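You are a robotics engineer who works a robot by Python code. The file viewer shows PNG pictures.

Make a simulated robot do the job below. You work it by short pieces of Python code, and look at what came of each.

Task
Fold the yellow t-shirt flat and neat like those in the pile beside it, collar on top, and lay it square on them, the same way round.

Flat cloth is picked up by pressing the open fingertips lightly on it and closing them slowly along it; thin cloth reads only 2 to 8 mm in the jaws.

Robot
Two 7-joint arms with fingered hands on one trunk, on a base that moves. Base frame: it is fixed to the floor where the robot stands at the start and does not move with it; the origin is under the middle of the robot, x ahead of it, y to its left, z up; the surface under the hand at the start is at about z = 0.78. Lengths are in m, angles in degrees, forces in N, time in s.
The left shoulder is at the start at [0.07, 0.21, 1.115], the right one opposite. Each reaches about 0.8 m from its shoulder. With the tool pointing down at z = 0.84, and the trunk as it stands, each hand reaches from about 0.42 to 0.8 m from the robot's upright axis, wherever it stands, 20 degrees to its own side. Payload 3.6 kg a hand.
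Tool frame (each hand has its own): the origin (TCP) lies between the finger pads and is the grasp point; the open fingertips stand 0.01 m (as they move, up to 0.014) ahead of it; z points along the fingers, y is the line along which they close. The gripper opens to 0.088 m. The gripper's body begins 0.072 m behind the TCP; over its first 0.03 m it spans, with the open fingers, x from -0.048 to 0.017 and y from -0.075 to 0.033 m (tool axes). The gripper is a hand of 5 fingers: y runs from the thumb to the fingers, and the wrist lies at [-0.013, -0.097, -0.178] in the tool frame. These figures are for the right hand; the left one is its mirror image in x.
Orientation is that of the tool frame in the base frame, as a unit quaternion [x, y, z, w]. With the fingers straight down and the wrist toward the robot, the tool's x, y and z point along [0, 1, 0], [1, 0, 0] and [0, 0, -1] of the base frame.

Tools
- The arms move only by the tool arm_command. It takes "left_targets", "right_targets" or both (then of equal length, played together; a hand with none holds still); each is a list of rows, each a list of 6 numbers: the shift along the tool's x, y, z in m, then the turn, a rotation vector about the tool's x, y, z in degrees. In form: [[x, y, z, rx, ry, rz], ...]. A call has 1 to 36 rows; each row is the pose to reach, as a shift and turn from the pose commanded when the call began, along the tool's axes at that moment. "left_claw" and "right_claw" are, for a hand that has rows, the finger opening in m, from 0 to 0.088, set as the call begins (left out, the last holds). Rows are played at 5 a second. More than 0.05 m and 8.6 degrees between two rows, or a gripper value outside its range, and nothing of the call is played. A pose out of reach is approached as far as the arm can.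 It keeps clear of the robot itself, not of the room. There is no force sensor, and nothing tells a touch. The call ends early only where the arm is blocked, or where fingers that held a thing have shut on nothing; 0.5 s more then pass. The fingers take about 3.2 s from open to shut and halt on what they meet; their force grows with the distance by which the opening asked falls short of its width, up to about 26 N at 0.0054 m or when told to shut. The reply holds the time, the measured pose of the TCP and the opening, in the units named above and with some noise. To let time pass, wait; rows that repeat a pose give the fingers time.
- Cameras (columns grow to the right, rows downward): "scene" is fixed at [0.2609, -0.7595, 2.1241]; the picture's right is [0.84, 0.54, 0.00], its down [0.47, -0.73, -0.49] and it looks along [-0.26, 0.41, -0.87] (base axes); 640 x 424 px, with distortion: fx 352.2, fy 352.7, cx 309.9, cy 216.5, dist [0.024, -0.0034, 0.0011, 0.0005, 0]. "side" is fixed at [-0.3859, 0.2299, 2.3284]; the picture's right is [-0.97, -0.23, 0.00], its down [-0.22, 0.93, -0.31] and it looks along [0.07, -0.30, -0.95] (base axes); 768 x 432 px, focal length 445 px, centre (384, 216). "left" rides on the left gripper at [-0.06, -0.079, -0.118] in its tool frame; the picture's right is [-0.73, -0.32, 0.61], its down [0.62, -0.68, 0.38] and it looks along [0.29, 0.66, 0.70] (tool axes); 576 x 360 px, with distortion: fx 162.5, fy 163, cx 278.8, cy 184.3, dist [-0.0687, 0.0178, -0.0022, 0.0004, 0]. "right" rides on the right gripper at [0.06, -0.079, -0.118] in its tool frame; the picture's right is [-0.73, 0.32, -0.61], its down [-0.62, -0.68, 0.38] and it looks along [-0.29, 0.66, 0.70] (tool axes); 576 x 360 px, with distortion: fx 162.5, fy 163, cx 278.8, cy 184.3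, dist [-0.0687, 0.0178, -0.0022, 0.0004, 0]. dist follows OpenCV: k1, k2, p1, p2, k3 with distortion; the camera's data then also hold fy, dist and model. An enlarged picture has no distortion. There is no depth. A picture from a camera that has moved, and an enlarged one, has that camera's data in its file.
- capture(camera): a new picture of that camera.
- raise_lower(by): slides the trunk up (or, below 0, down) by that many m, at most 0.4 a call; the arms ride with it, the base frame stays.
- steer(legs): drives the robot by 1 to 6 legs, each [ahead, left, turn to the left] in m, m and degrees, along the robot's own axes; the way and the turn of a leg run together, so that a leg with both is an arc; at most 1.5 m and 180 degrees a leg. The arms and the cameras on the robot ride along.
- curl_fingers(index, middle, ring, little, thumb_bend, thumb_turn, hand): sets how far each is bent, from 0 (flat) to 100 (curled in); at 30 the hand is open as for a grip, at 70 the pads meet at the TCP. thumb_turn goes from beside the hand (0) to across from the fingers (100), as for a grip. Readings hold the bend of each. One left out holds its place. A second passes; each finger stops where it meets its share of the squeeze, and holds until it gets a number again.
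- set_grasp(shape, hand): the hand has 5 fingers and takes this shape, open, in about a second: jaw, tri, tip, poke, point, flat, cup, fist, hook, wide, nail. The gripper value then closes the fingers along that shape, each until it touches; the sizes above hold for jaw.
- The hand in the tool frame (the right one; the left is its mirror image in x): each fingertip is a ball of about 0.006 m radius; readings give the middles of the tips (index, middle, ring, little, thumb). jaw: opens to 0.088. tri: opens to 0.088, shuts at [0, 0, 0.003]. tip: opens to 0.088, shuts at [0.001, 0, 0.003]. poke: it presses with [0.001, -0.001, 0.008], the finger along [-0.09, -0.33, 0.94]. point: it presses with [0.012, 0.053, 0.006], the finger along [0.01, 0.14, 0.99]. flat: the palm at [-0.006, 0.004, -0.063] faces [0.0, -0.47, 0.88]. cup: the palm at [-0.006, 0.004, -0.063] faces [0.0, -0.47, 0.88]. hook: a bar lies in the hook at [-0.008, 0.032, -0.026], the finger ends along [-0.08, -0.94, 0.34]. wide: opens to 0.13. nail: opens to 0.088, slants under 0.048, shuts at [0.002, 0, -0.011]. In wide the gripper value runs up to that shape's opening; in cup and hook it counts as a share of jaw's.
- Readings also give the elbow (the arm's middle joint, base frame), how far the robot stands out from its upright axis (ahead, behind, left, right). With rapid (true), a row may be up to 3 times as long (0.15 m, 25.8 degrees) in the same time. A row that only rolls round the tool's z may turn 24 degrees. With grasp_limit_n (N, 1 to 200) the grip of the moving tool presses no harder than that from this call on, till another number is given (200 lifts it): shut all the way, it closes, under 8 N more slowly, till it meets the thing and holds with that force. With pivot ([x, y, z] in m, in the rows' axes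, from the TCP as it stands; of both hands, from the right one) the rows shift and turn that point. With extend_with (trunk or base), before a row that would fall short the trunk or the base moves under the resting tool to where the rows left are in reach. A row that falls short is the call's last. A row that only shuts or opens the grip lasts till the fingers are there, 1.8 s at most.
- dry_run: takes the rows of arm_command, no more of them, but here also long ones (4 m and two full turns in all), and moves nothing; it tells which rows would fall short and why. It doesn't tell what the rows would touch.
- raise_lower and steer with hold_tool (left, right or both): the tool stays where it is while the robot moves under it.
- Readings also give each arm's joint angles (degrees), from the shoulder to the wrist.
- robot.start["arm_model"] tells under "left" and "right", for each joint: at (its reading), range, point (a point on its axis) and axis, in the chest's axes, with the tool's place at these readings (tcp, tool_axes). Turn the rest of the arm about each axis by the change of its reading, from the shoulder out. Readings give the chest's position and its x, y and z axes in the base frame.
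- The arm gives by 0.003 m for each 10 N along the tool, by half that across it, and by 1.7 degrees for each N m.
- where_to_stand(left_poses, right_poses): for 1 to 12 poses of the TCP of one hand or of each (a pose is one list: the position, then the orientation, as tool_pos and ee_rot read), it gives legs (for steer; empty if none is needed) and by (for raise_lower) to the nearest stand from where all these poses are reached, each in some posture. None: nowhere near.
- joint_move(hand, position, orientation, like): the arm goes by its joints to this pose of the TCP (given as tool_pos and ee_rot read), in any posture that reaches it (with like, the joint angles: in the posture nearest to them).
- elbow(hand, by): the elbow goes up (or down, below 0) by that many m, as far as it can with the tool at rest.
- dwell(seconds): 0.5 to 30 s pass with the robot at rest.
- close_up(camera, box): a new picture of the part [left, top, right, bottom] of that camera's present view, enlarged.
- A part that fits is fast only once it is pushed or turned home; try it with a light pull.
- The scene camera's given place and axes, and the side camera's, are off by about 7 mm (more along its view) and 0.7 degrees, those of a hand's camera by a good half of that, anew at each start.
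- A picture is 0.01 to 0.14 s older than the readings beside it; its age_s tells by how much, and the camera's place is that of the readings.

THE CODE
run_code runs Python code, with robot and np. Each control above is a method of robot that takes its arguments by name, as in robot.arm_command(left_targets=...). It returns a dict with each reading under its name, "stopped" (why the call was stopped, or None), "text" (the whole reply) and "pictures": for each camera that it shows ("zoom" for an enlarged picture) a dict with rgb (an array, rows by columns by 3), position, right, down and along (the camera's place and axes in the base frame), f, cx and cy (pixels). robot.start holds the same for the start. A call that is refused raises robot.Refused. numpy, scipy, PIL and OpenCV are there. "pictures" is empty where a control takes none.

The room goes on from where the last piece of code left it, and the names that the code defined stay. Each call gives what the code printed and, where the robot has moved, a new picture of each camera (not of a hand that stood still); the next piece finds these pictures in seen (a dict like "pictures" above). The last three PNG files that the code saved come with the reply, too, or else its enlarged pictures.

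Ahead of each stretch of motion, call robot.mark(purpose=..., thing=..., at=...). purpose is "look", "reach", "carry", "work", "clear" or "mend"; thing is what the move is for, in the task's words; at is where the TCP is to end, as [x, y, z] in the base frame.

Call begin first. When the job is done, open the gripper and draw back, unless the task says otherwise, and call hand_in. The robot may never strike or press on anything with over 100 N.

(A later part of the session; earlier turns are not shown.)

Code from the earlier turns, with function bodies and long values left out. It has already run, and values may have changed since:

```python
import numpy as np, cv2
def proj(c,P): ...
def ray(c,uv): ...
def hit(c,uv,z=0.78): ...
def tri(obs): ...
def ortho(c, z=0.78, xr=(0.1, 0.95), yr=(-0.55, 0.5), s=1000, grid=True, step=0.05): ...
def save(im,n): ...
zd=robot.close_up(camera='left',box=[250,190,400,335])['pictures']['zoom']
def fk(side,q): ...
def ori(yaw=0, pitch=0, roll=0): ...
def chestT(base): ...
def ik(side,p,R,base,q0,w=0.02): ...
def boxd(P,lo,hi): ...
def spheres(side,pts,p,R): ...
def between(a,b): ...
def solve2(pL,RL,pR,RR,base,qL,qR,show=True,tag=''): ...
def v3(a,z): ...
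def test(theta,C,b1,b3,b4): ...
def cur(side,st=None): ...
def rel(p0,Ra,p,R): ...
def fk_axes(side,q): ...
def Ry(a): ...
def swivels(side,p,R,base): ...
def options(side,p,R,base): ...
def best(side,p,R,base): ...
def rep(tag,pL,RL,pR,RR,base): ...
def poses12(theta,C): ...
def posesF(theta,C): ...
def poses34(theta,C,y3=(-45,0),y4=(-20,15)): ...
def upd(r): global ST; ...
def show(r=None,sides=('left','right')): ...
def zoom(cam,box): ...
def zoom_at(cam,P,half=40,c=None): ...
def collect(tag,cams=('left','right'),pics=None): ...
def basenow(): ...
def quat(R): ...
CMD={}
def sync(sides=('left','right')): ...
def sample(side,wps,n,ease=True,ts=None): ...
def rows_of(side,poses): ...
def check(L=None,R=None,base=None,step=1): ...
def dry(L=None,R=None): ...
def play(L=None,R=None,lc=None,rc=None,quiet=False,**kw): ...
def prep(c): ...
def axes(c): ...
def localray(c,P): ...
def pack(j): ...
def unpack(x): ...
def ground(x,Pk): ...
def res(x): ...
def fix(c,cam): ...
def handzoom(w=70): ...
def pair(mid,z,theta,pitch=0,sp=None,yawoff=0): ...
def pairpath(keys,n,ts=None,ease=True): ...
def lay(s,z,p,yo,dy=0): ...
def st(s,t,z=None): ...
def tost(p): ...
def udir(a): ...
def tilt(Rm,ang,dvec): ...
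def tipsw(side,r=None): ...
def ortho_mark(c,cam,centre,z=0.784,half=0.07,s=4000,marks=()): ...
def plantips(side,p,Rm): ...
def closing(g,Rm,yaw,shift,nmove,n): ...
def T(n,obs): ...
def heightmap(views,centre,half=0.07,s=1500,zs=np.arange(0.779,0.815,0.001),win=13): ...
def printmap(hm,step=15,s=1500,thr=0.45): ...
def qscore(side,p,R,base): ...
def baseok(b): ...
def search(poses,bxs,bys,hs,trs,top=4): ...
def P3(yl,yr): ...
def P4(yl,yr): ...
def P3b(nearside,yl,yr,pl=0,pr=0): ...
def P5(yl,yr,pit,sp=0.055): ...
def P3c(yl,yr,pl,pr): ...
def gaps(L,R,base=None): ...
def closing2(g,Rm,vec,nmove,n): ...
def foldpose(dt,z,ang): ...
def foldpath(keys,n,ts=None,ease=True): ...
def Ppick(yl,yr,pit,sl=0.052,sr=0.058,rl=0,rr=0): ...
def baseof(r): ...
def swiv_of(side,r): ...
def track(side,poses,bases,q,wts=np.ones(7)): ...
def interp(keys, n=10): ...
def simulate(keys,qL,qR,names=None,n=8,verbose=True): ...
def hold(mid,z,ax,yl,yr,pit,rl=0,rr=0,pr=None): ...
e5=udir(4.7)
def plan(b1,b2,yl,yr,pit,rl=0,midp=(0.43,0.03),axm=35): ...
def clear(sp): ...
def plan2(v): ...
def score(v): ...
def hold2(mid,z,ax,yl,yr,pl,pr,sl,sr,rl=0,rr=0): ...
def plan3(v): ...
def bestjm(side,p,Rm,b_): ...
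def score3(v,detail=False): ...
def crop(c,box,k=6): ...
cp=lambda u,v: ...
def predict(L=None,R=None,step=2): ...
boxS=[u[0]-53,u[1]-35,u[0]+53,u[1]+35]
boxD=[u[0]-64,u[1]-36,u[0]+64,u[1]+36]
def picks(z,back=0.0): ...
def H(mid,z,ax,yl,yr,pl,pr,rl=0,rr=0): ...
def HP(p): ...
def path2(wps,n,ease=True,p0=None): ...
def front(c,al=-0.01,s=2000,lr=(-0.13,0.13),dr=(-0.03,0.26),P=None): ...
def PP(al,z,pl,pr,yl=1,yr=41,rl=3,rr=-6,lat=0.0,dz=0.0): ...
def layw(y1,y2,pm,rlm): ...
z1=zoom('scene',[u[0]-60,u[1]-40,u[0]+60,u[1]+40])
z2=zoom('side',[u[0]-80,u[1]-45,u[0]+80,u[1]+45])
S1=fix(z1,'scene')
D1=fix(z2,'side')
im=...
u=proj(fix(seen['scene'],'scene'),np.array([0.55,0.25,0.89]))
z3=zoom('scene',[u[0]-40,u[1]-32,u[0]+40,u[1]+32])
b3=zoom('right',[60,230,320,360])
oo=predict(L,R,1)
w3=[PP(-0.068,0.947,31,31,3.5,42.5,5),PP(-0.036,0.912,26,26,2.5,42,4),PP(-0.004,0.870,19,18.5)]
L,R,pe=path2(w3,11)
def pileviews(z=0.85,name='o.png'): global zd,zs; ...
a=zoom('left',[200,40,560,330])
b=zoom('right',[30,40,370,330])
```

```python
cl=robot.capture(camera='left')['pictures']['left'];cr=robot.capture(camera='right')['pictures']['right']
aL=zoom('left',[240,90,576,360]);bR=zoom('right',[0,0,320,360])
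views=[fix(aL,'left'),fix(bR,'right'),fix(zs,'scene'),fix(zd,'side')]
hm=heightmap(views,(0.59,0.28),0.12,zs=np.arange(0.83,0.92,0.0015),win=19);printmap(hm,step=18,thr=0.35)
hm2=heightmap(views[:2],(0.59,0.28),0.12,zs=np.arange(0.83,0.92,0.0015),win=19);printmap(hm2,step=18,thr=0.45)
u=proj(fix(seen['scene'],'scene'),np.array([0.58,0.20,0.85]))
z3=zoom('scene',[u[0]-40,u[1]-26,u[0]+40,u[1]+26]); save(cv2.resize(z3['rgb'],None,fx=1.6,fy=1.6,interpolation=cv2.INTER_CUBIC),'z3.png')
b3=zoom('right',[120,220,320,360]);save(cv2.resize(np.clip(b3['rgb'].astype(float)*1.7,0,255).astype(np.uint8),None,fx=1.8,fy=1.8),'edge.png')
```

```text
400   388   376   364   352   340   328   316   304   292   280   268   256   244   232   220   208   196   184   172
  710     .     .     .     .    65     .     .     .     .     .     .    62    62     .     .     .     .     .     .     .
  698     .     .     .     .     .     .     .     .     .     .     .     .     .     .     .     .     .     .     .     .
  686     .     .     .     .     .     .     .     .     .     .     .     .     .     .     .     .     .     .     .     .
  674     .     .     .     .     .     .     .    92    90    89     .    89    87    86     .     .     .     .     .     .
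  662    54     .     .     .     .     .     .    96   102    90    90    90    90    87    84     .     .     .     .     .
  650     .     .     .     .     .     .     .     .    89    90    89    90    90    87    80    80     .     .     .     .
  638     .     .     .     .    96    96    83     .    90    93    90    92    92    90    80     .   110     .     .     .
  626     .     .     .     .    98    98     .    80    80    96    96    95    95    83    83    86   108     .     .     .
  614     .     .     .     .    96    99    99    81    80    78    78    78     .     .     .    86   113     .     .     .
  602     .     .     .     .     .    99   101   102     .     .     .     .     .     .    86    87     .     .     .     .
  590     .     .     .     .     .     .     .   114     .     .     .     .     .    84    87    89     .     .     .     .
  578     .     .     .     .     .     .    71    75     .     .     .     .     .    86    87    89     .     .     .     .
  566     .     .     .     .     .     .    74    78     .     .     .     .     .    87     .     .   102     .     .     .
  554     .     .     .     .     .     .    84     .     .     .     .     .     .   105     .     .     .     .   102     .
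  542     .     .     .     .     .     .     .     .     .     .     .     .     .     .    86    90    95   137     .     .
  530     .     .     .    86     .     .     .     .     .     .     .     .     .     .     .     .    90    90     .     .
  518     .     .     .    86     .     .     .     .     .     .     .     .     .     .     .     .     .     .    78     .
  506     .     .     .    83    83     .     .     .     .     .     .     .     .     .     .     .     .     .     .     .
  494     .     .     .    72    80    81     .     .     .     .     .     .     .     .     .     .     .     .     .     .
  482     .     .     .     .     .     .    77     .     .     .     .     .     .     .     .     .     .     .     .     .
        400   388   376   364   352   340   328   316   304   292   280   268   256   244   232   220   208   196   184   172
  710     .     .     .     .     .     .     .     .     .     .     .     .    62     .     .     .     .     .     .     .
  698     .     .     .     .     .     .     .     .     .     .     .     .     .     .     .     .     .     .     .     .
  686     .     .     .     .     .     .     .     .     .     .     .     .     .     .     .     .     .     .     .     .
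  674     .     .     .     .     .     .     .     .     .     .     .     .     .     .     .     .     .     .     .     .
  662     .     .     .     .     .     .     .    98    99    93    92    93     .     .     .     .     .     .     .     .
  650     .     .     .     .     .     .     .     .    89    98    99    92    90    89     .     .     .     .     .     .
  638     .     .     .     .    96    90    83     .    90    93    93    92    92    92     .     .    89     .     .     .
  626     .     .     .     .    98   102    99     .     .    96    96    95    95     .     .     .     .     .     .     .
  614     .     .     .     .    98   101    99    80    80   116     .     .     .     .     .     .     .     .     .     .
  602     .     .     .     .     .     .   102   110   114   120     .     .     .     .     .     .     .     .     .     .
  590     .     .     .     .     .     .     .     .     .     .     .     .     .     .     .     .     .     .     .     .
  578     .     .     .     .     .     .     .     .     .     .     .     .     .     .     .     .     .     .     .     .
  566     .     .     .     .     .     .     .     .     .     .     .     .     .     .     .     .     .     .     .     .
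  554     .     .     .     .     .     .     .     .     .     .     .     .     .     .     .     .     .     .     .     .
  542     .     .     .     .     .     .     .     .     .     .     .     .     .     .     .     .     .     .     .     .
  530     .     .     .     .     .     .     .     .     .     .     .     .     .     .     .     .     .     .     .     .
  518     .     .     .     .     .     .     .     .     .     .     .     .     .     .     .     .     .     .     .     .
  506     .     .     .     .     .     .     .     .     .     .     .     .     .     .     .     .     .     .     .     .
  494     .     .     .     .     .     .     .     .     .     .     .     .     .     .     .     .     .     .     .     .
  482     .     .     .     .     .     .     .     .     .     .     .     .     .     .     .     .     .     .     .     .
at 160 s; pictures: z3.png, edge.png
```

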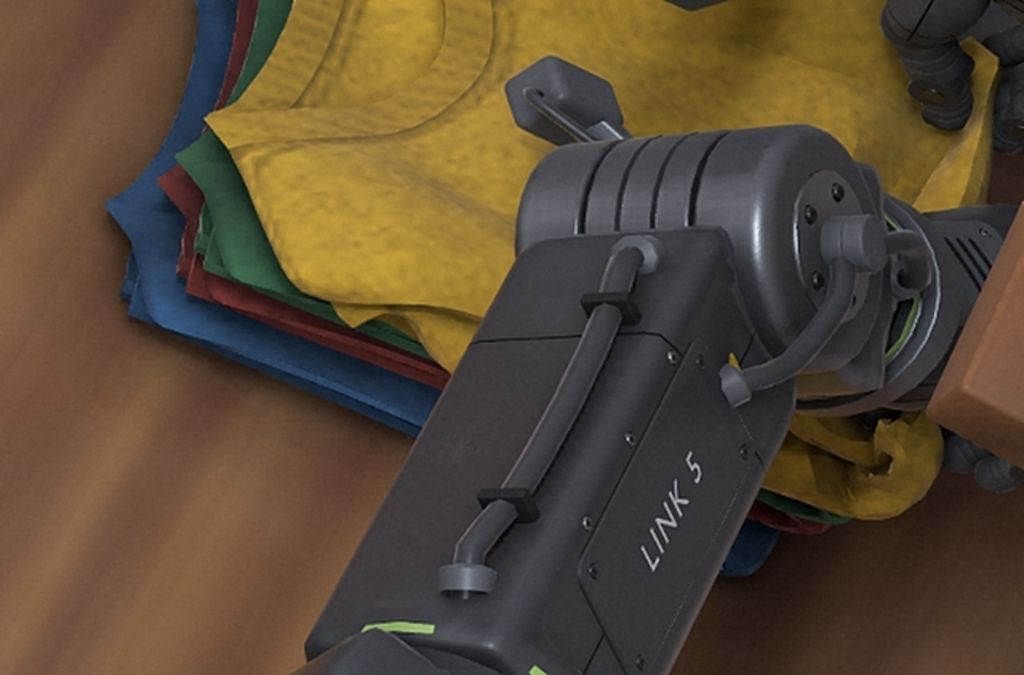

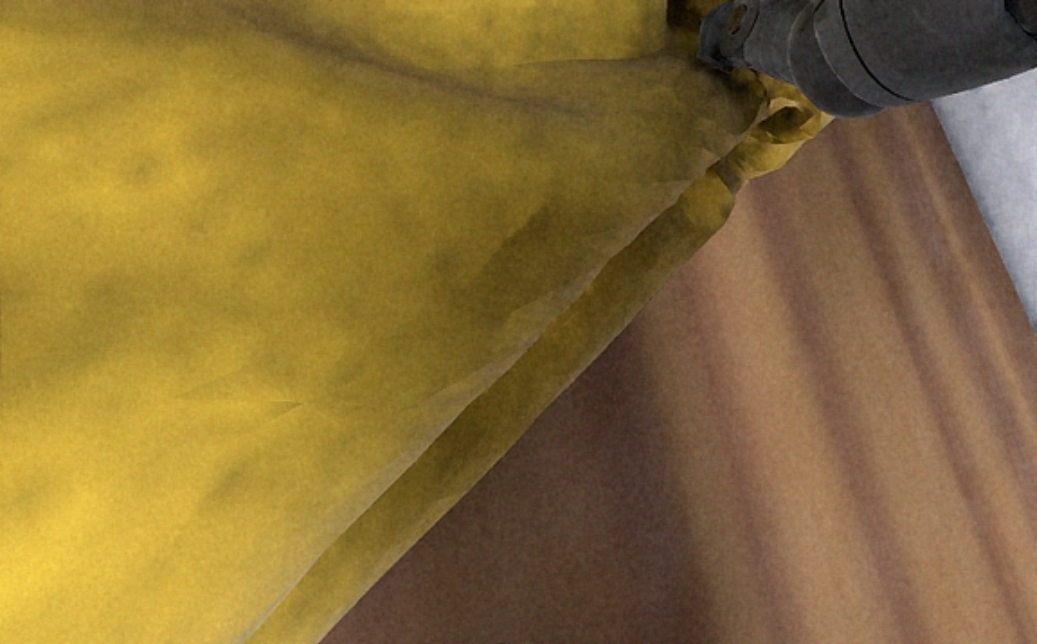

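```python
S1=fix(zs,'scene');D1=fix(zd,'side')
for nm,us,ud in [('neck tip L',(203,67),(1158-640,368)),('shoulder L',(247,42),(1100-640,417)),('shoulder R',(200,262),(1185-640,55)),('green tip L',(183,97),(1185-640,341)),('red tip L',(172,108),(1203-640,348)),('blue tip L',(154,120),(1232-640,352))]:
    p,e=tri([(S1,us),(D1,ud)]);print(nm,np.round(p,4),np.round(e,4))
def zc(cam,P,w):
    c=fix(robot.capture(camera=cam)['pictures'][cam],cam);u=proj(c,np.array(P));h=w*(424/640 if cam=='scene' else 432/768)
    return zoom(cam,[u[0]-w,u[1]-h,u[0]+w,u[1]+h])
q1=zc('scene',[0.53,0.19,0.85],18);q2=zc('side',[0.55,0.37,0.85],24);q3=zc('side',[0.57,0.18,0.85],24)
save(q1['rgb'],'q1.png');save(q2['rgb'],'q2.png');save(q3['rgb'],'q3.png')
```

```text
neck tip L [0.4668 0.3385 0.8433] [0.001 0.001]
shoulder L [0.484  0.3694 0.8498] [0.0019 0.0019]
shoulder R [0.5146 0.1772 0.8559] [0.0015 0.0015]
green tip L [0.4673 0.3224 0.8255] [0.0002 0.0002]
red tip L [0.4667 0.3248 0.8066] [0.0001 0.0001]
blue tip L [0.4621 0.3246 0.7858] [0.0003 0.0003]
at 160 s; pictures: q1.png, q2.png, q3.png
```

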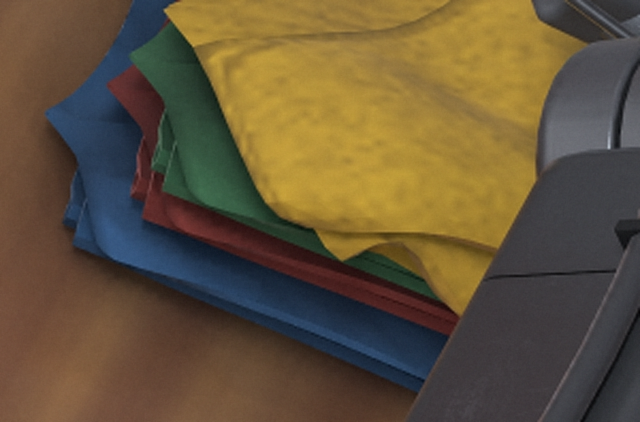

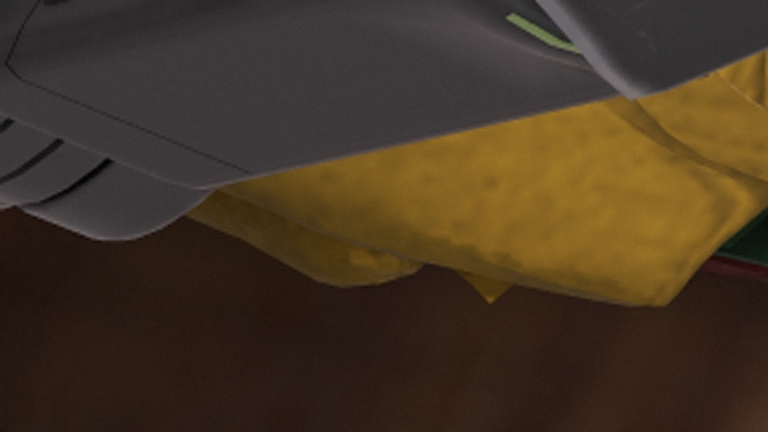

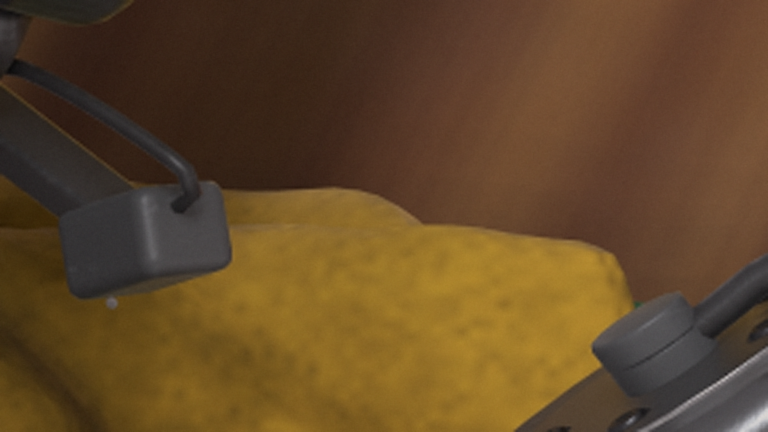

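```python
Ld,Rd,ped=path2([PP(0.0,0.859,16,15.5)],3)
lD,rD=HP(ped)
def relz(P,k=0.014,up=0.002,n=6): return [(P[0]+P[1][:,1]*k*(i+1)/n+np.array([0,0,up*(i+1)/n]),P[1]) for i in range(n)]
Lo,Ro=relz(lD),relz(rD)
def samp_from(P0,wps,n):
    CMD['tmp']=P0; o=sample('tmp',wps,n); del CMD['tmp']; return o
l1,r1=HP(np.array(PP(0.010,0.892,28,28)));l2,r2=HP(np.array(PP(-0.03,0.915,34,34)))
r1=(r1[0]+[0,-0.0,0],r1[1]);r2=(r2[0]+[0,-0.02,0],r2[1])
l3=(np.array([0.56,0.33,0.945]),ori(8,33,3));r3=(np.array([0.58,0.15,0.94]),ori(52,30,-3))
Lu=samp_from(Lo[-1],[l1,l2,l3],12);Ru=samp_from(Ro[-1],[r1,r2,r3],12)
oo=predict(Ld+Lo+Lu,Rd+Ro+Ru,1);dry(Ld+Lo+Lu,Rd+Ro+Ru)
for s_ in ('left','right'): print([np.round(o['q']).astype(int).tolist() for o in oo[s_][::2] if o])
```

```text
left 94/j46/w49 94/j43/w49 93/j41/w48 93/j40/w48 92/j39/w48 92/j37/w47 91/j36/w47 90/j34/w46 90/j33/w46 90/j37/w47 91/j42/w47 92/j47/w48 94/j51/w49 93/j55/r42 87/j63/r34 84/j65/r28 82/j62/r26 82/j58/r22 82/j53/r19 82/j49/r17 82/j46/r16
right 86/j15/s25 85/j14/s25 85/j13/s25 84/j12/s23 84/j11/s22 84/j10/s21 83/j9/s19 83/j8/s18 83/j7/s16 84/j11/s18 85/j15/s21 86/j19/s27 86/j22/s30 85/j25/s40 85/j21/s56 85/j19/s59 85/j17/s60 85/j15/s58 85/j14/s57 85/j12/s58 85/j12/s60
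gap [20, 19, 19, 18, 16, 15, 14, 13, 12, 15, 19, 25, 32, 42, 52, 64, 75, 86, 96, 105, 111]
DRY: every row is in reach
[[81, 29, -94, 48, 96, -24, -11], [80, 26, -93, 43, 98, -26, -15], [80, 25, -91, 41, 99, -27, -17], [80, 23, -90, 38, 100, -28, -19], [80, 21, -89, 35, 101, -29, -22], [80, 26, -90, 44, 98, -22, -16], [81, 32, -93, 53, 92, -13, -7], [76, 42, -84, 68, 64, -13, 15], [71, 49, -76, 81, 52, -19, 25], [68, 56, -72, 91, 46, -23, 31], [66, 61, -70, 98, 44, -25, 35]]
[[79, -8, -91, 43, 34, -48, 58], [78, -10, -90, 38, 37, -46, 53], [78, -12, -89, 34, 38, -45, 51], [79, -14, -89, 30, 39, -44, 49], [79, -16, -88, 24, 41, -42, 46], [79, -8, -91, 41, 29, -45, 61], [78, -1, -91, 56, 16, -49, 73], [78, 5, -91, 74, 8, -60, 80], [79, 10, -91, 86, 11, -64, 79], [80, 14, -91, 97, 13, -67, 79], [80, 17, -91, 103, 14, -69, 79]]
at 160 s; pictures: scene, side
```

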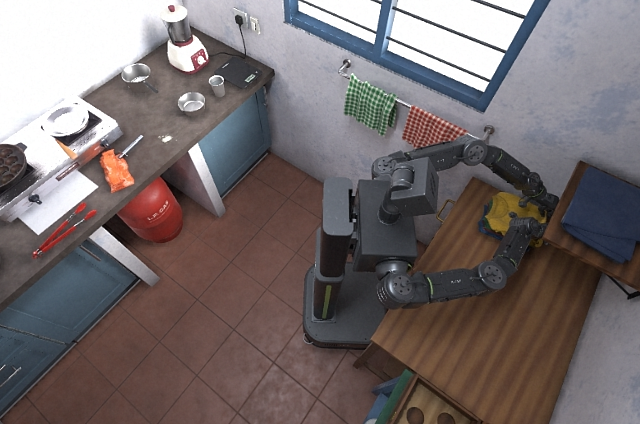

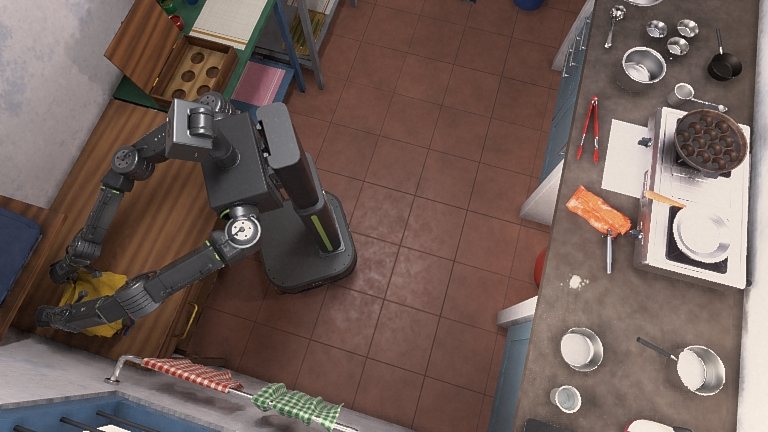

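```python
n=6
Lo=[(lD[0]+v3(e5*0.012,0.006)*(i+1)/n,lD[1]) for i in range(n)]
Ro=[(rD[0]+v3(e5*0.009+np.array([0,0.002]),0.006)*(i+1)/n,rD[1]) for i in range(n)]
predict(Ld+Lo,Rd+Ro,1)
r=play(Ld,Rd,quiet=True);PAR=ped
robot.mark(purpose='clear',thing='folded yellow t-shirt',at=[0.56,0.33,0.945])
r=play(Lo,Ro,lc=0.032,rc=0.032)
pileviews()
a=zoom('left',[240,60,480,300]);b=zoom('right',[110,60,350,300]);
save(np.hstack([a['rgb'],b['rgb']]),'cross.png')
save(np.hstack([zs['rgb'],zd['rgb'][:422]]),'z1.png')
```

```text
left 94/j46/w49 94/j43/w49 93/j41/w48 93/j40/w48 93/j39/w48 92/j38/w47 92/j37/w47 91/j35/w47 91/j34/w47
right 86/j15/s25 85/j14/s25 85/j13/s25 85/j13/s23 85/j12/s22 85/j12/s20 85/j12/s19 85/j11/s18 85/j11/s16
gap [20, 19, 19, 19, 18, 18, 18, 18, 18]
stopped None clock 162.6 base [0.1309, -0.2188, 31.1] chest [0.1323, -0.2158, 1.1089]
left [0.694, 0.3486, 0.8667] [ 5.6 15.9  3.1] w 0.0367 q [94.6, 16.2, -141.4, 37.0, -6.0, 17.8, 131.0] el [0.303, 0.211, 1.111] bend [55.0, 55.0, 56.0, 56.0, 51.0, 100.0]
right [0.6984, 0.2389, 0.8661] [45.7 15.6 -5.7] w 0.0362 q [79.1, -11.8, -88.9, 33.3, 38.7, -44.7, 50.3] el [0.499, -0.135, 1.054] bend [56.0, 55.0, 56.0, 55.0, 52.0, 100.0]
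  err mm left [0.6 1.8 1.7] tips [[-0.0046, 0.0218, 0.003], [0.0087, 0.0223, 0.0028], [0.0235, 0.0225, -0.0006], [0.0355, 0.0236, -0.0102], [-0.0001, -0.0258, 0.0023]]
  err mm right [-1.2  2.   1.1] tips [[0.0056, 0.0221, 0.0028], [-0.0088, 0.0219, 0.0024], [-0.0228, 0.0214, 0.0011], [-0.0354, 0.0237, -0.0102], [0.0, -0.0274, 0.0022]]
at 163 s; pictures: scene, right, left, side, o.png, cross.png, z1.png
```

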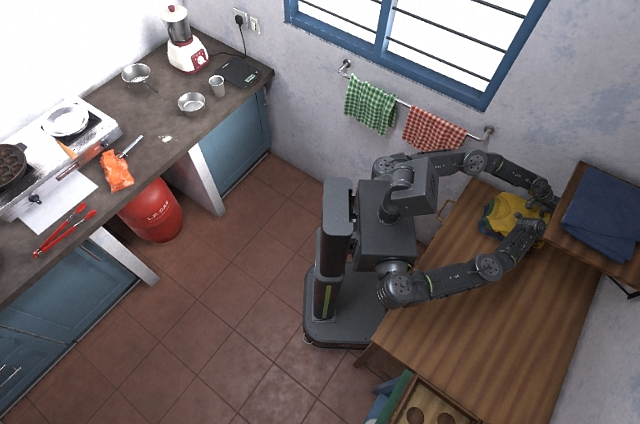

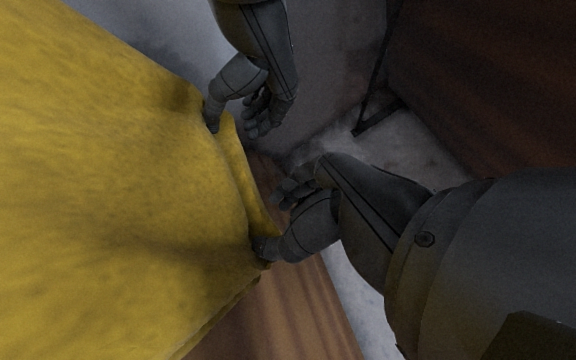

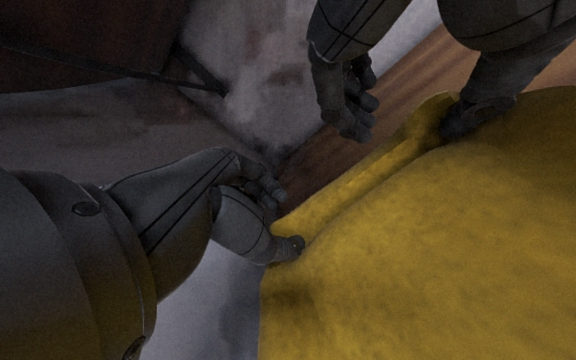

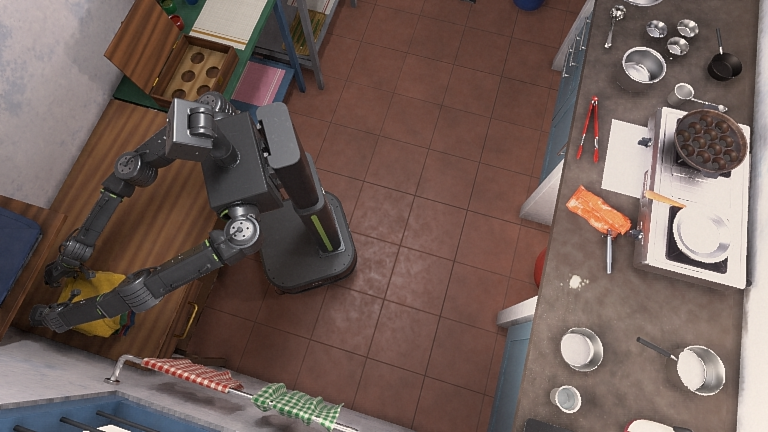

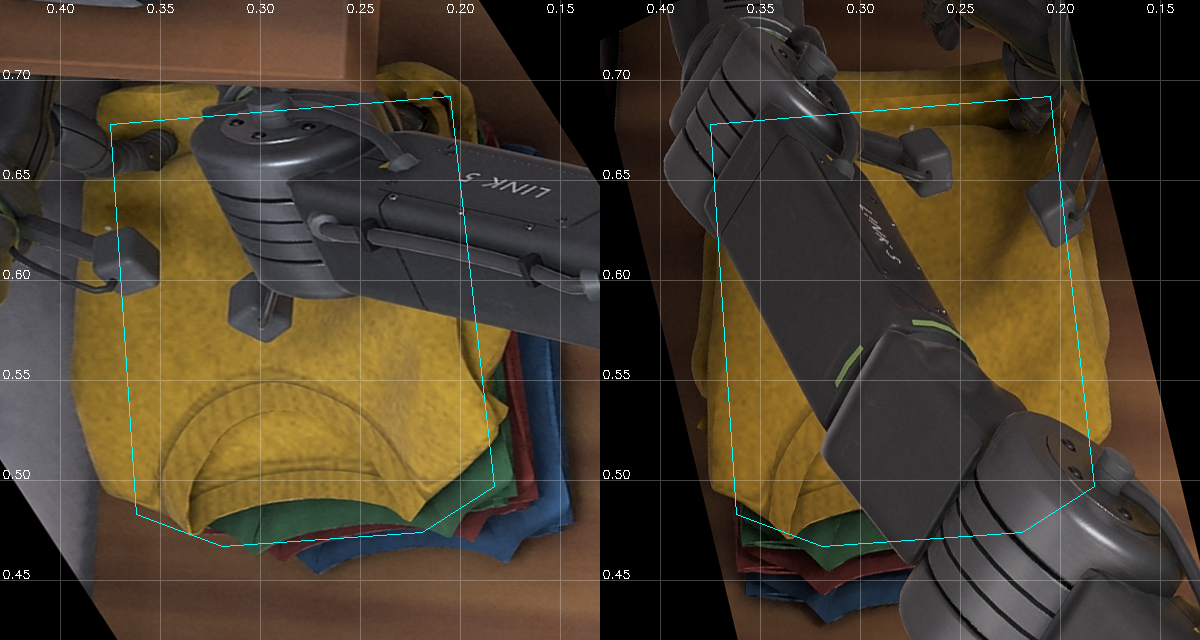

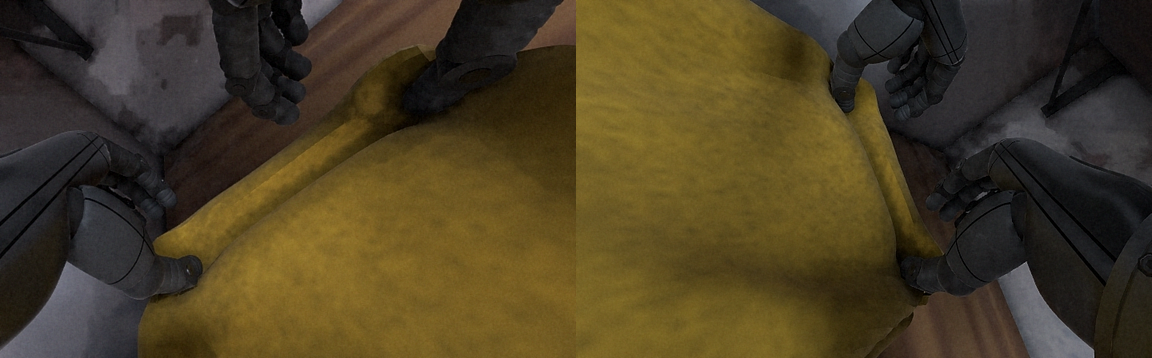

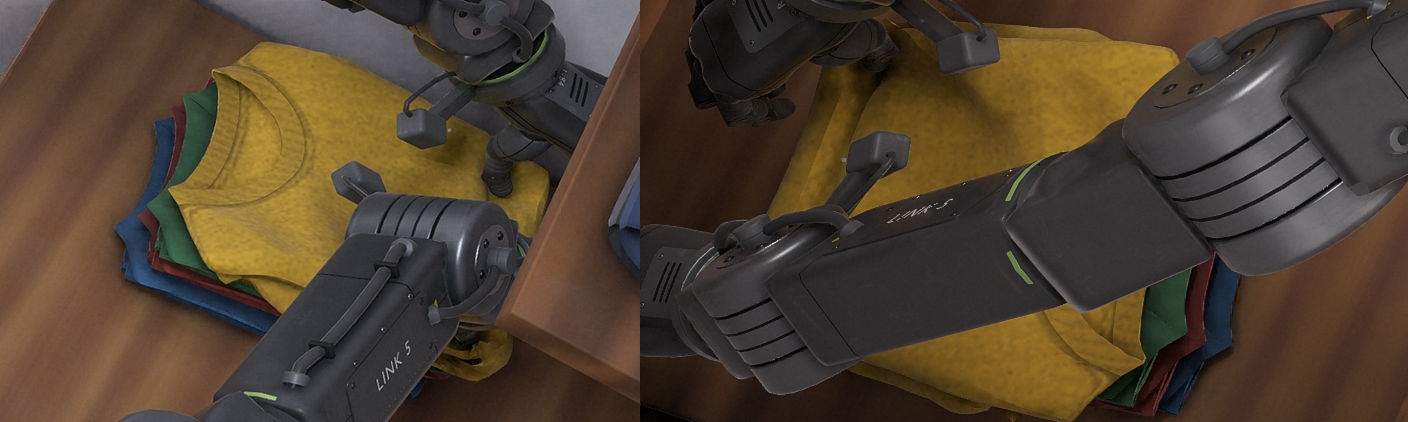

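```python
l1,r1=HP(np.array(PP(0.012,0.903,31,31)));l2,r2=HP(np.array(PP(-0.03,0.925,35,35)))
l2=(l2[0]+[0,-0.008,0],ori(8,35,4));r2=(r2[0]+[0,-0.03,0],r2[1])
l3=(np.array([0.57,0.305,0.95]),ori(10,32,4));l4=(np.array([0.49,0.275,0.97]),ori(8,24,2))
r3=(np.array([0.63,0.13,0.925]),ori(56,30,-3));r4=(np.array([0.585,0.085,0.915]),ori(66,26,0))
ts=[0,0.07,0.125,0.21,0.29]
L=sample('left',[l1,l2,l3,l4],15,ts=ts);R=sample('right',[r1,r2,r3,r4],15,ts=ts)
oo=predict(L,R,1);dry(L,R)
for s_ in ('left','right'): print([np.round(o['q']).astype(int).tolist() for o in oo[s_][::2] if o])
for s_,P in (('left',L),('right',R)):
    rows=np.array([[0]*6]+rows_of(s_,P)); print(np.round(np.linalg.norm(np.diff(rows[:,3:],axis=0),axis=1),1))
    print('thumb',np.round([plantips(s_,*p)[3][[0,2]] for p in P[:8]],3).tolist())
```

```text
left 81/j38/w47 81/j43/w47 82/j47/w48 82/j51/w49 81/j56/r49 75/j61/r46 72/j57/r41 72/j53/r35 72/j49/r30 73/j44/r26 74/j39/r22 76/j35/r20 77/j31/r18 78/j29/r17 79/j27/r18
right 85/j13/s17 86/j16/s18 86/j18/s21 86/j21/s27 86/j23/s29 86/j24/s41 86/j20/s51 86/j21/s48 87/j23/s49 87/j25/s49 88/j27/s55 88/j29/s58 89/j31/s64 89/j32/s70 90/j31/s75
gap [19, 22, 25, 28, 31, 41, 52, 71, 93, 113, 132, 150, 165, 176, 185]
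DRY: every row is in reach
[[77, 24, -79, 40, 90, -29, -18], [76, 29, -79, 49, 86, -22, -12], [74, 34, -77, 58, 73, -16, 1], [63, 43, -63, 78, 44, -24, 23], [59, 50, -59, 93, 38, -32, 31], [58, 58, -57, 105, 40, -38, 35], [58, 64, -57, 113, 47, -42, 34], [59, 69, -57, 117, 52, -44, 33]]
[[79, -10, -90, 37, 35, -45, 54], [79, -5, -91, 48, 24, -46, 66], [79, 0, -91, 59, 13, -50, 76], [79, 9, -92, 80, 8, -61, 81], [80, 19, -92, 94, 12, -58, 78], [81, 27, -93, 104, 17, -54, 75], [81, 32, -94, 110, 20, -50, 73], [81, 35, -95, 113, 22, -47, 71]]
[2.5 3.2 3.8 4.3 2.6 2.1 1.4 1.  1.  1.  1.9 2.2 1.9 1.6 1.3]
thumb [[0.67, 0.862], [0.67, 0.869], [0.671, 0.877], [0.672, 0.885], [0.667, 0.894], [0.647, 0.903], [0.625, 0.911], [0.602, 0.919]]
[2.5 3.3 3.9 4.4 2.5 1.7 1.3 3.8 3.7 3.6 3.4 3.1 2.7 2.3 1.8]
thumb [[0.683, 0.861], [0.685, 0.869], [0.686, 0.877], [0.687, 0.885], [0.68, 0.895], [0.658, 0.905], [0.642, 0.908], [0.634, 0.908]]
at 163 s; pictures: scene, side
```

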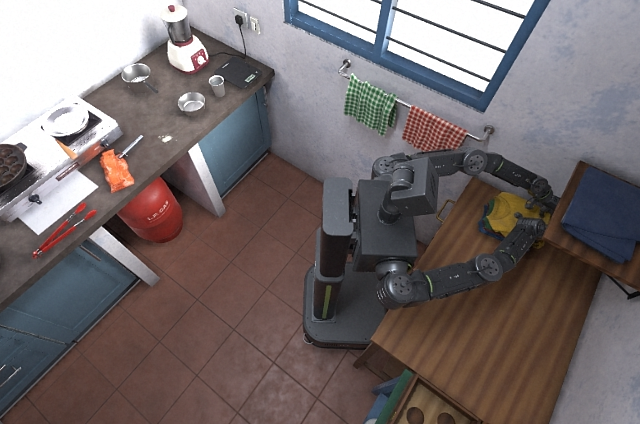

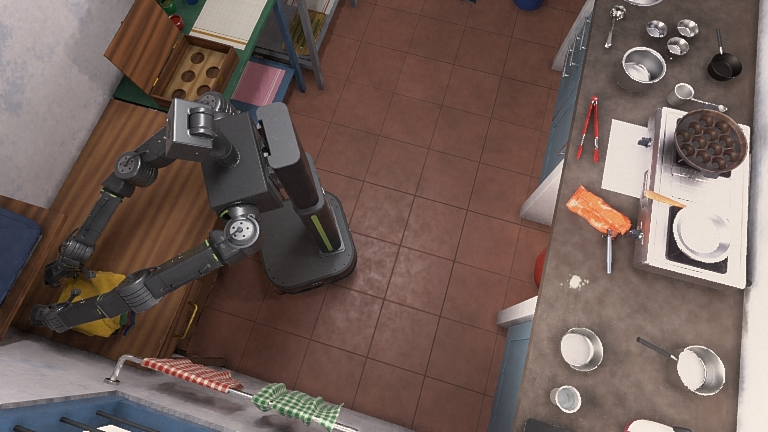

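```python
l3=(np.array([0.59,0.30,0.945]),ori(10,32,4));l4=(np.array([0.53,0.265,0.962]),ori(8,25,2))
ts=[0,0.07,0.125,0.20,0.28]
L=sample('left',[l1,l2,l3,l4],14,ts=ts);R=sample('right',[r1,r2,r3,r4],14,ts=ts)
oo=predict(L,R,1)
r=play(L,R)
pileviews()
a=zoom('left',[200,40,560,330]);b=zoom('right',[90,20,410,260]);
save(np.hstack([a['rgb'],b['rgb']]),'cross.png')
save(np.hstack([zs['rgb'],zd['rgb'][:422]]),'z1.png')
```

```text
left 81/j38/w47 82/j43/w48 82/j47/w48 82/j51/w49 79/j58/r48 73/j60/r45 71/j55/r40 71/j50/r35 71/j46/r31 72/j43/r28 73/j39/r24 74/j36/r22 75/j33/r20 75/j32/r19
right 85/j13/s17 86/j16/s18 86/j19/s22 86/j21/s28 86/j24/s31 85/j22/s45 85/j20/s49 86/j22/s49 87/j24/s49 88/j27/s54 88/j29/s58 89/j31/s64 89/j32/s70 89/j31/s75
gap [20, 22, 25, 29, 33, 43, 58, 80, 100, 117, 132, 144, 153, 159]
stopped None clock 166.0 base [0.1309, -0.2188, 31.1] chest [0.1322, -0.2162, 1.1086]
left [0.5298, 0.2663, 0.9615] [ 8.  25.1  2. ] w 0.0332 q [123.6, 56.3, -137.3, 112.9, 26.6, -23.4, 83.0] el [0.098, 0.293, 1.194] bend [55.0, 55.0, 56.0, 56.0, 55.0, 100.0]
right [0.5841, 0.0855, 0.915] [66.1 26.1 -0.3] w 0.0332 q [83.0, 34.3, -96.1, 113.7, 21.0, -47.7, 73.4] el [0.604, -0.351, 1.073] bend [56.0, 55.0, 56.0, 55.0, 55.0, 100.0]
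  err mm left [-0.2  1.3 -0.5] tips [[-0.0046, 0.0218, 0.003], [0.0087, 0.0223, 0.0028], [0.0235, 0.0225, -0.0006], [0.0355, 0.0236, -0.0102], [-0.0004, -0.0239, 0.0017]]
  err mm right [-0.9  0.5  0. ] tips [[0.0056, 0.0221, 0.0028], [-0.0088, 0.0219, 0.0024], [-0.0228, 0.0214, 0.0011], [-0.0354, 0.0237, -0.0102], [0.0, -0.023, 0.0022]]
at 166 s; pictures: scene, right, left, side, o.png, cross.png, z1.png
```

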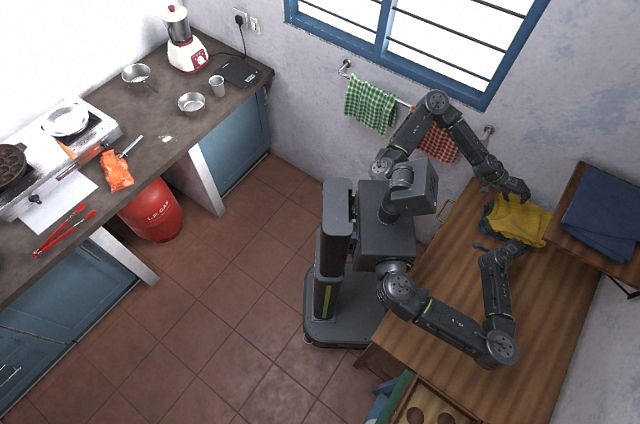

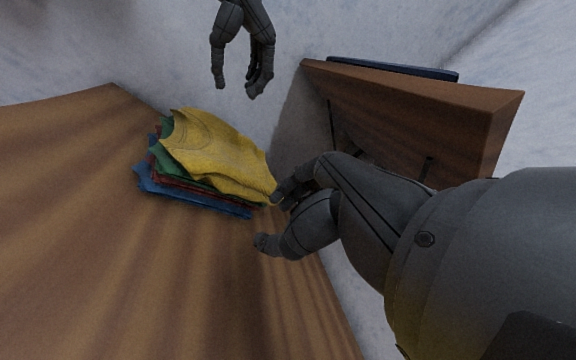

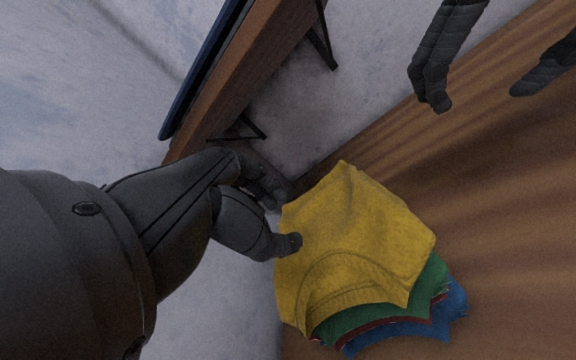

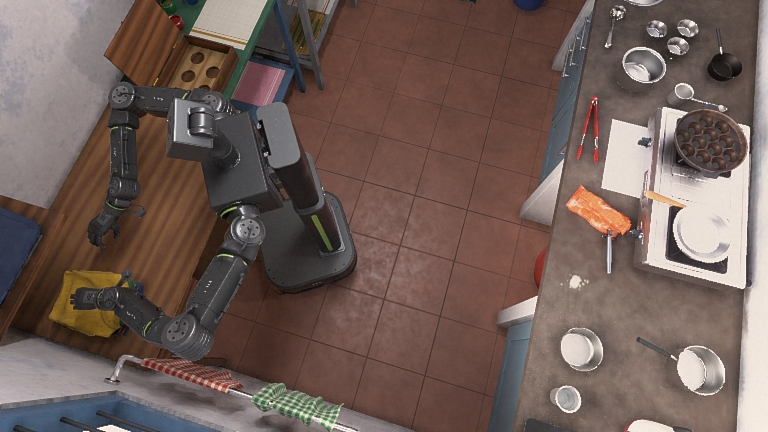

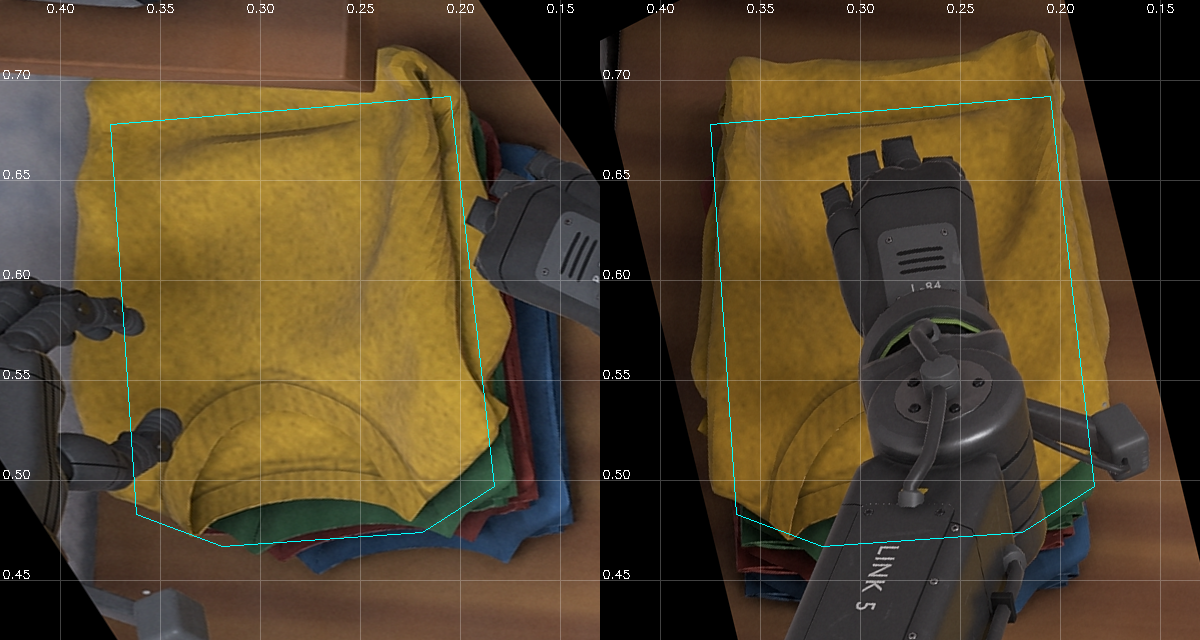

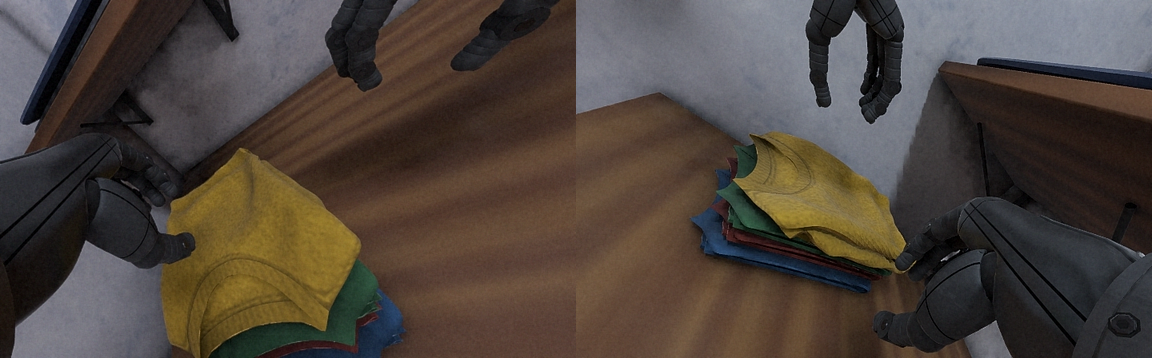

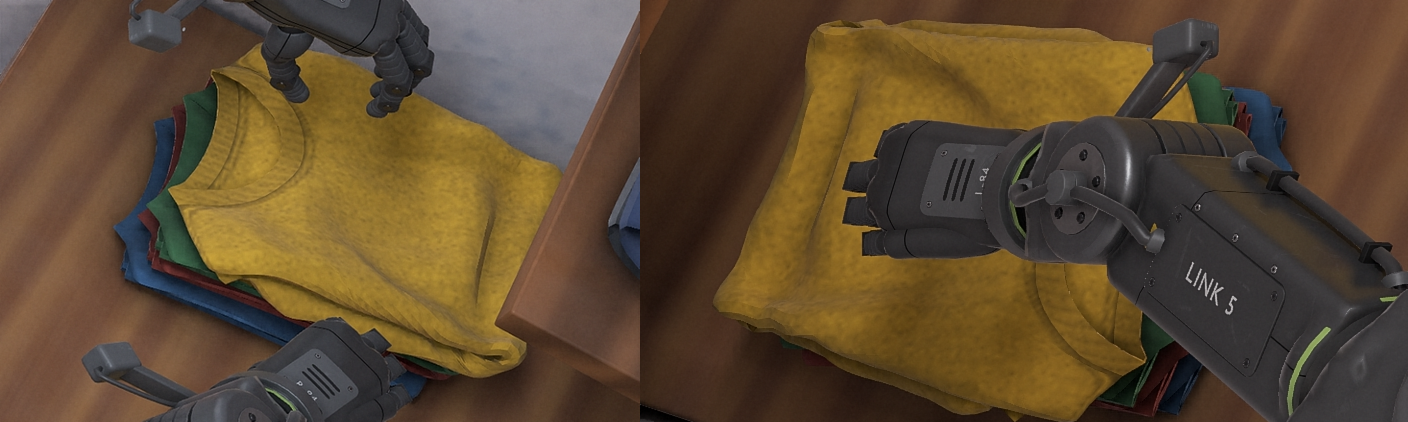

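```python
bR=zoom('right',[125,100,295,225]);aL=zoom('left',[260,150,490,360])
save(cv2.resize(np.clip(bR['rgb'].astype(float)*1.6,0,255).astype(np.uint8),None,fx=2,fy=2,interpolation=cv2.INTER_CUBIC),'edge.png')
b4=zoom('right',[175,150,285,215]);save(cv2.resize(np.clip(b4['rgb'].astype(float)*1.8,0,255).astype(np.uint8),None,fx=2,fy=2,interpolation=cv2.INTER_CUBIC),'edge2.png')
views=[fix(aL,'left'),fix(bR,'right'),fix(zs,'scene'),fix(zd,'side')]
hm=heightmap(views,(0.59,0.28),0.13,zs=np.arange(0.83,0.92,0.0015),win=21);printmap(hm,step=18,thr=0.33)
hm=heightmap(views[2:],(0.59,0.28),0.13,zs=np.arange(0.83,0.92,0.0015),win=21);printmap(hm,step=18,thr=0.45)
```

```text
410   398   386   374   362   350   338   326   314   302   290   278   266   254   242   230   218   206   194   182   170   158
  720     .     .    63     .     .     .     .     .     .    53    53     .     .     .     .     .    74     .     .     .     .     .
  708     .     .     .     .     .     .     .     .     .     .     .     .     .     .     .     .    80     .     .     .     .     .
  696     .     .     .     .    84     .     .    83    83    83     .     .     .     .    89    87     .    66     .     .     .     .
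  684     .     .     .     .     .    96    95    98    98     .    89    89    90    92    92     .     .    66     .     .     .     .
  672     .     .     .     .     .    95     .     .     .     .     .     .    90     .     .     .     .    50     .     .     .     .
  660     .     .     .     .     .     .     .     .     .     .     .     .     .     .     .     .     .     .    50     .     .     .
  648     .     .     .     .     .     .     .     .     .     .     .     .     .     .     .     .     .     .    62     .     .     .
  636     .     .     .     .     .   104     .     .     .     .     .     .     .     .     .     .     .     .    59     .     .     .
  624     .     .     .     .     .    99     .     .     .     .     .     .     .     .     .     .     .     .    59     .     .     .
  612     .     .     .     .    95    99     .     .     .     .     .     .     .     .     .     .     .     .    59    75     .     .
  600     .     .     .     .     .     .     .     .     .     .     .     .     .     .     .     .     .     .    66    50     .     .
  588     .     .     .     .     .     .     .     .   123     .     .     .     .     .     .     .     .     .    53    62     .     .
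  576     .     .     .     .     .     .     .     .     .     .     .     .     .     .     .     .     .     .     .    65     .     .
  564     .     .     .     .     .     .     .     .     .     .     .     .     .     .     .     .     .     .    57    66   113     .
  552     .     .     .     .     .     .     .     .    81     .     .     .     .     .     .     .     .     .    78    68     .     .
  540     .     .     .     .     .     .     .    81    81     .     .     .     .     .     .     .     .     .     .     .     .     .
  528     .     .     .     .     .     .    80    81    81     .     .     .     .     .     .     .     .     .    75    77     .     .
  516     .     .     .     .    83     .    78     .    72     .     .     .     .     .     .     .     .    71    74     .     .     .
  504     .     .     .     .    77    77     .    72     .    50    53    53    56    59     .     .    68    71     .     .     .     .
  492     .     .     .     .     .    71    72    54    63     .     .     .     .     .     .    68    77     .     .     .     .     .
  480     .     .     .     .     .     .     .     .    90   107   117     .     .     .     .     .     .     .     .     .     .     .
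  468     .     .     .     .     .     .     .     .     .     .     .     .     .     .     .     .     .     .     .     .     .     .
        410   398   386   374   362   350   338   326   314   302   290   278   266   254   242   230   218   206   194   182   170   158
  720     .     .     .     .     .     .     .     .     .     .     .     .     .     .     .     .     .     .     .     .     .     .
  708     .     .     .     .     .     .     .     .     .     .     .     .     .     .     .     .     .     .     .     .     .     .
  696     .     .     .     .     .     .     .     .     .     .     .     .     .     .     .     .     .     .     .     .     .     .
  684     .     .     .     .     .    96    93     .     .    84    87    89     .     .     .     .     .     .     .     .     .     .
  672     .     .     .     .     .    96    81    81    83    84    87    89    89    87    86    86     .    65     .     .     .     .
  660     .     .     .     .     .     .    87    81    86     .     .     .     .     .    90    89    90    63     .     .     .     .
  648     .     .     .     .     .     .    89    90     .     .     .     .     .     .     .    89     .     .     .     .     .     .
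  636     .     .     .     .     .   102     .     .     .     .     .     .     .     .     .     .    96    98     .     .     .     .
  624     .     .     .     .     .   101     .     .     .     .     .     .     .     .     .     .    96    98     .     .     .     .
  612     .     .     .     .     .    98     .     .     .     .     .     .     .     .     .    93    95    98     .     .     .     .
  600     .     .     .     .     .     .     .     .     .     .     .     .     .     .     .    93    95    98    96    96     .     .
  588     .     .     .     .     .     .     .     .     .     .     .     .     .     .     .     .    95    99    98    98     .     .
  576     .     .     .     .     .     .     .     .     .     .     .     .     .     .     .     .     .    99     .    69     .     .
  564     .     .     .     .     .     .     .     .     .     .     .     .     .     .     .     .     .    98     .     .     .     .
  552     .     .     .     .     .     .     .    89    84     .     .     .     .     .     .     .     .     .     .     .     .     .
  540     .     .     .     .     .     .     .     .    83     .     .     .     .     .     .     .     .     .     .     .     .     .
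  528     .     .     .     .     .     .     .     .    83     .     .     .     .     .     .     .     .     .     .     .     .     .
  516     .     .     .     .     .     .     .     .    78     .     .     .     .     .     .     .     .     .     .     .     .     .
  504     .     .     .     .     .     .     .    77     .     .     .     .     .     .     .     .     .     .     .     .     .     .
  492     .     .     .     .     .     .    74    74     .     .     .     .     .     .     .     .     .     .     .     .     .     .
  480     .     .     .     .     .     .     .     .     .     .     .     .     .     .     .     .     .     .     .     .     .     .
  468     .     .     .     .     .     .     .     .     .     .     .     .     .     .     .     .     .     .     .     .     .     .
at 166 s; pictures: edge.png, edge2.png
```

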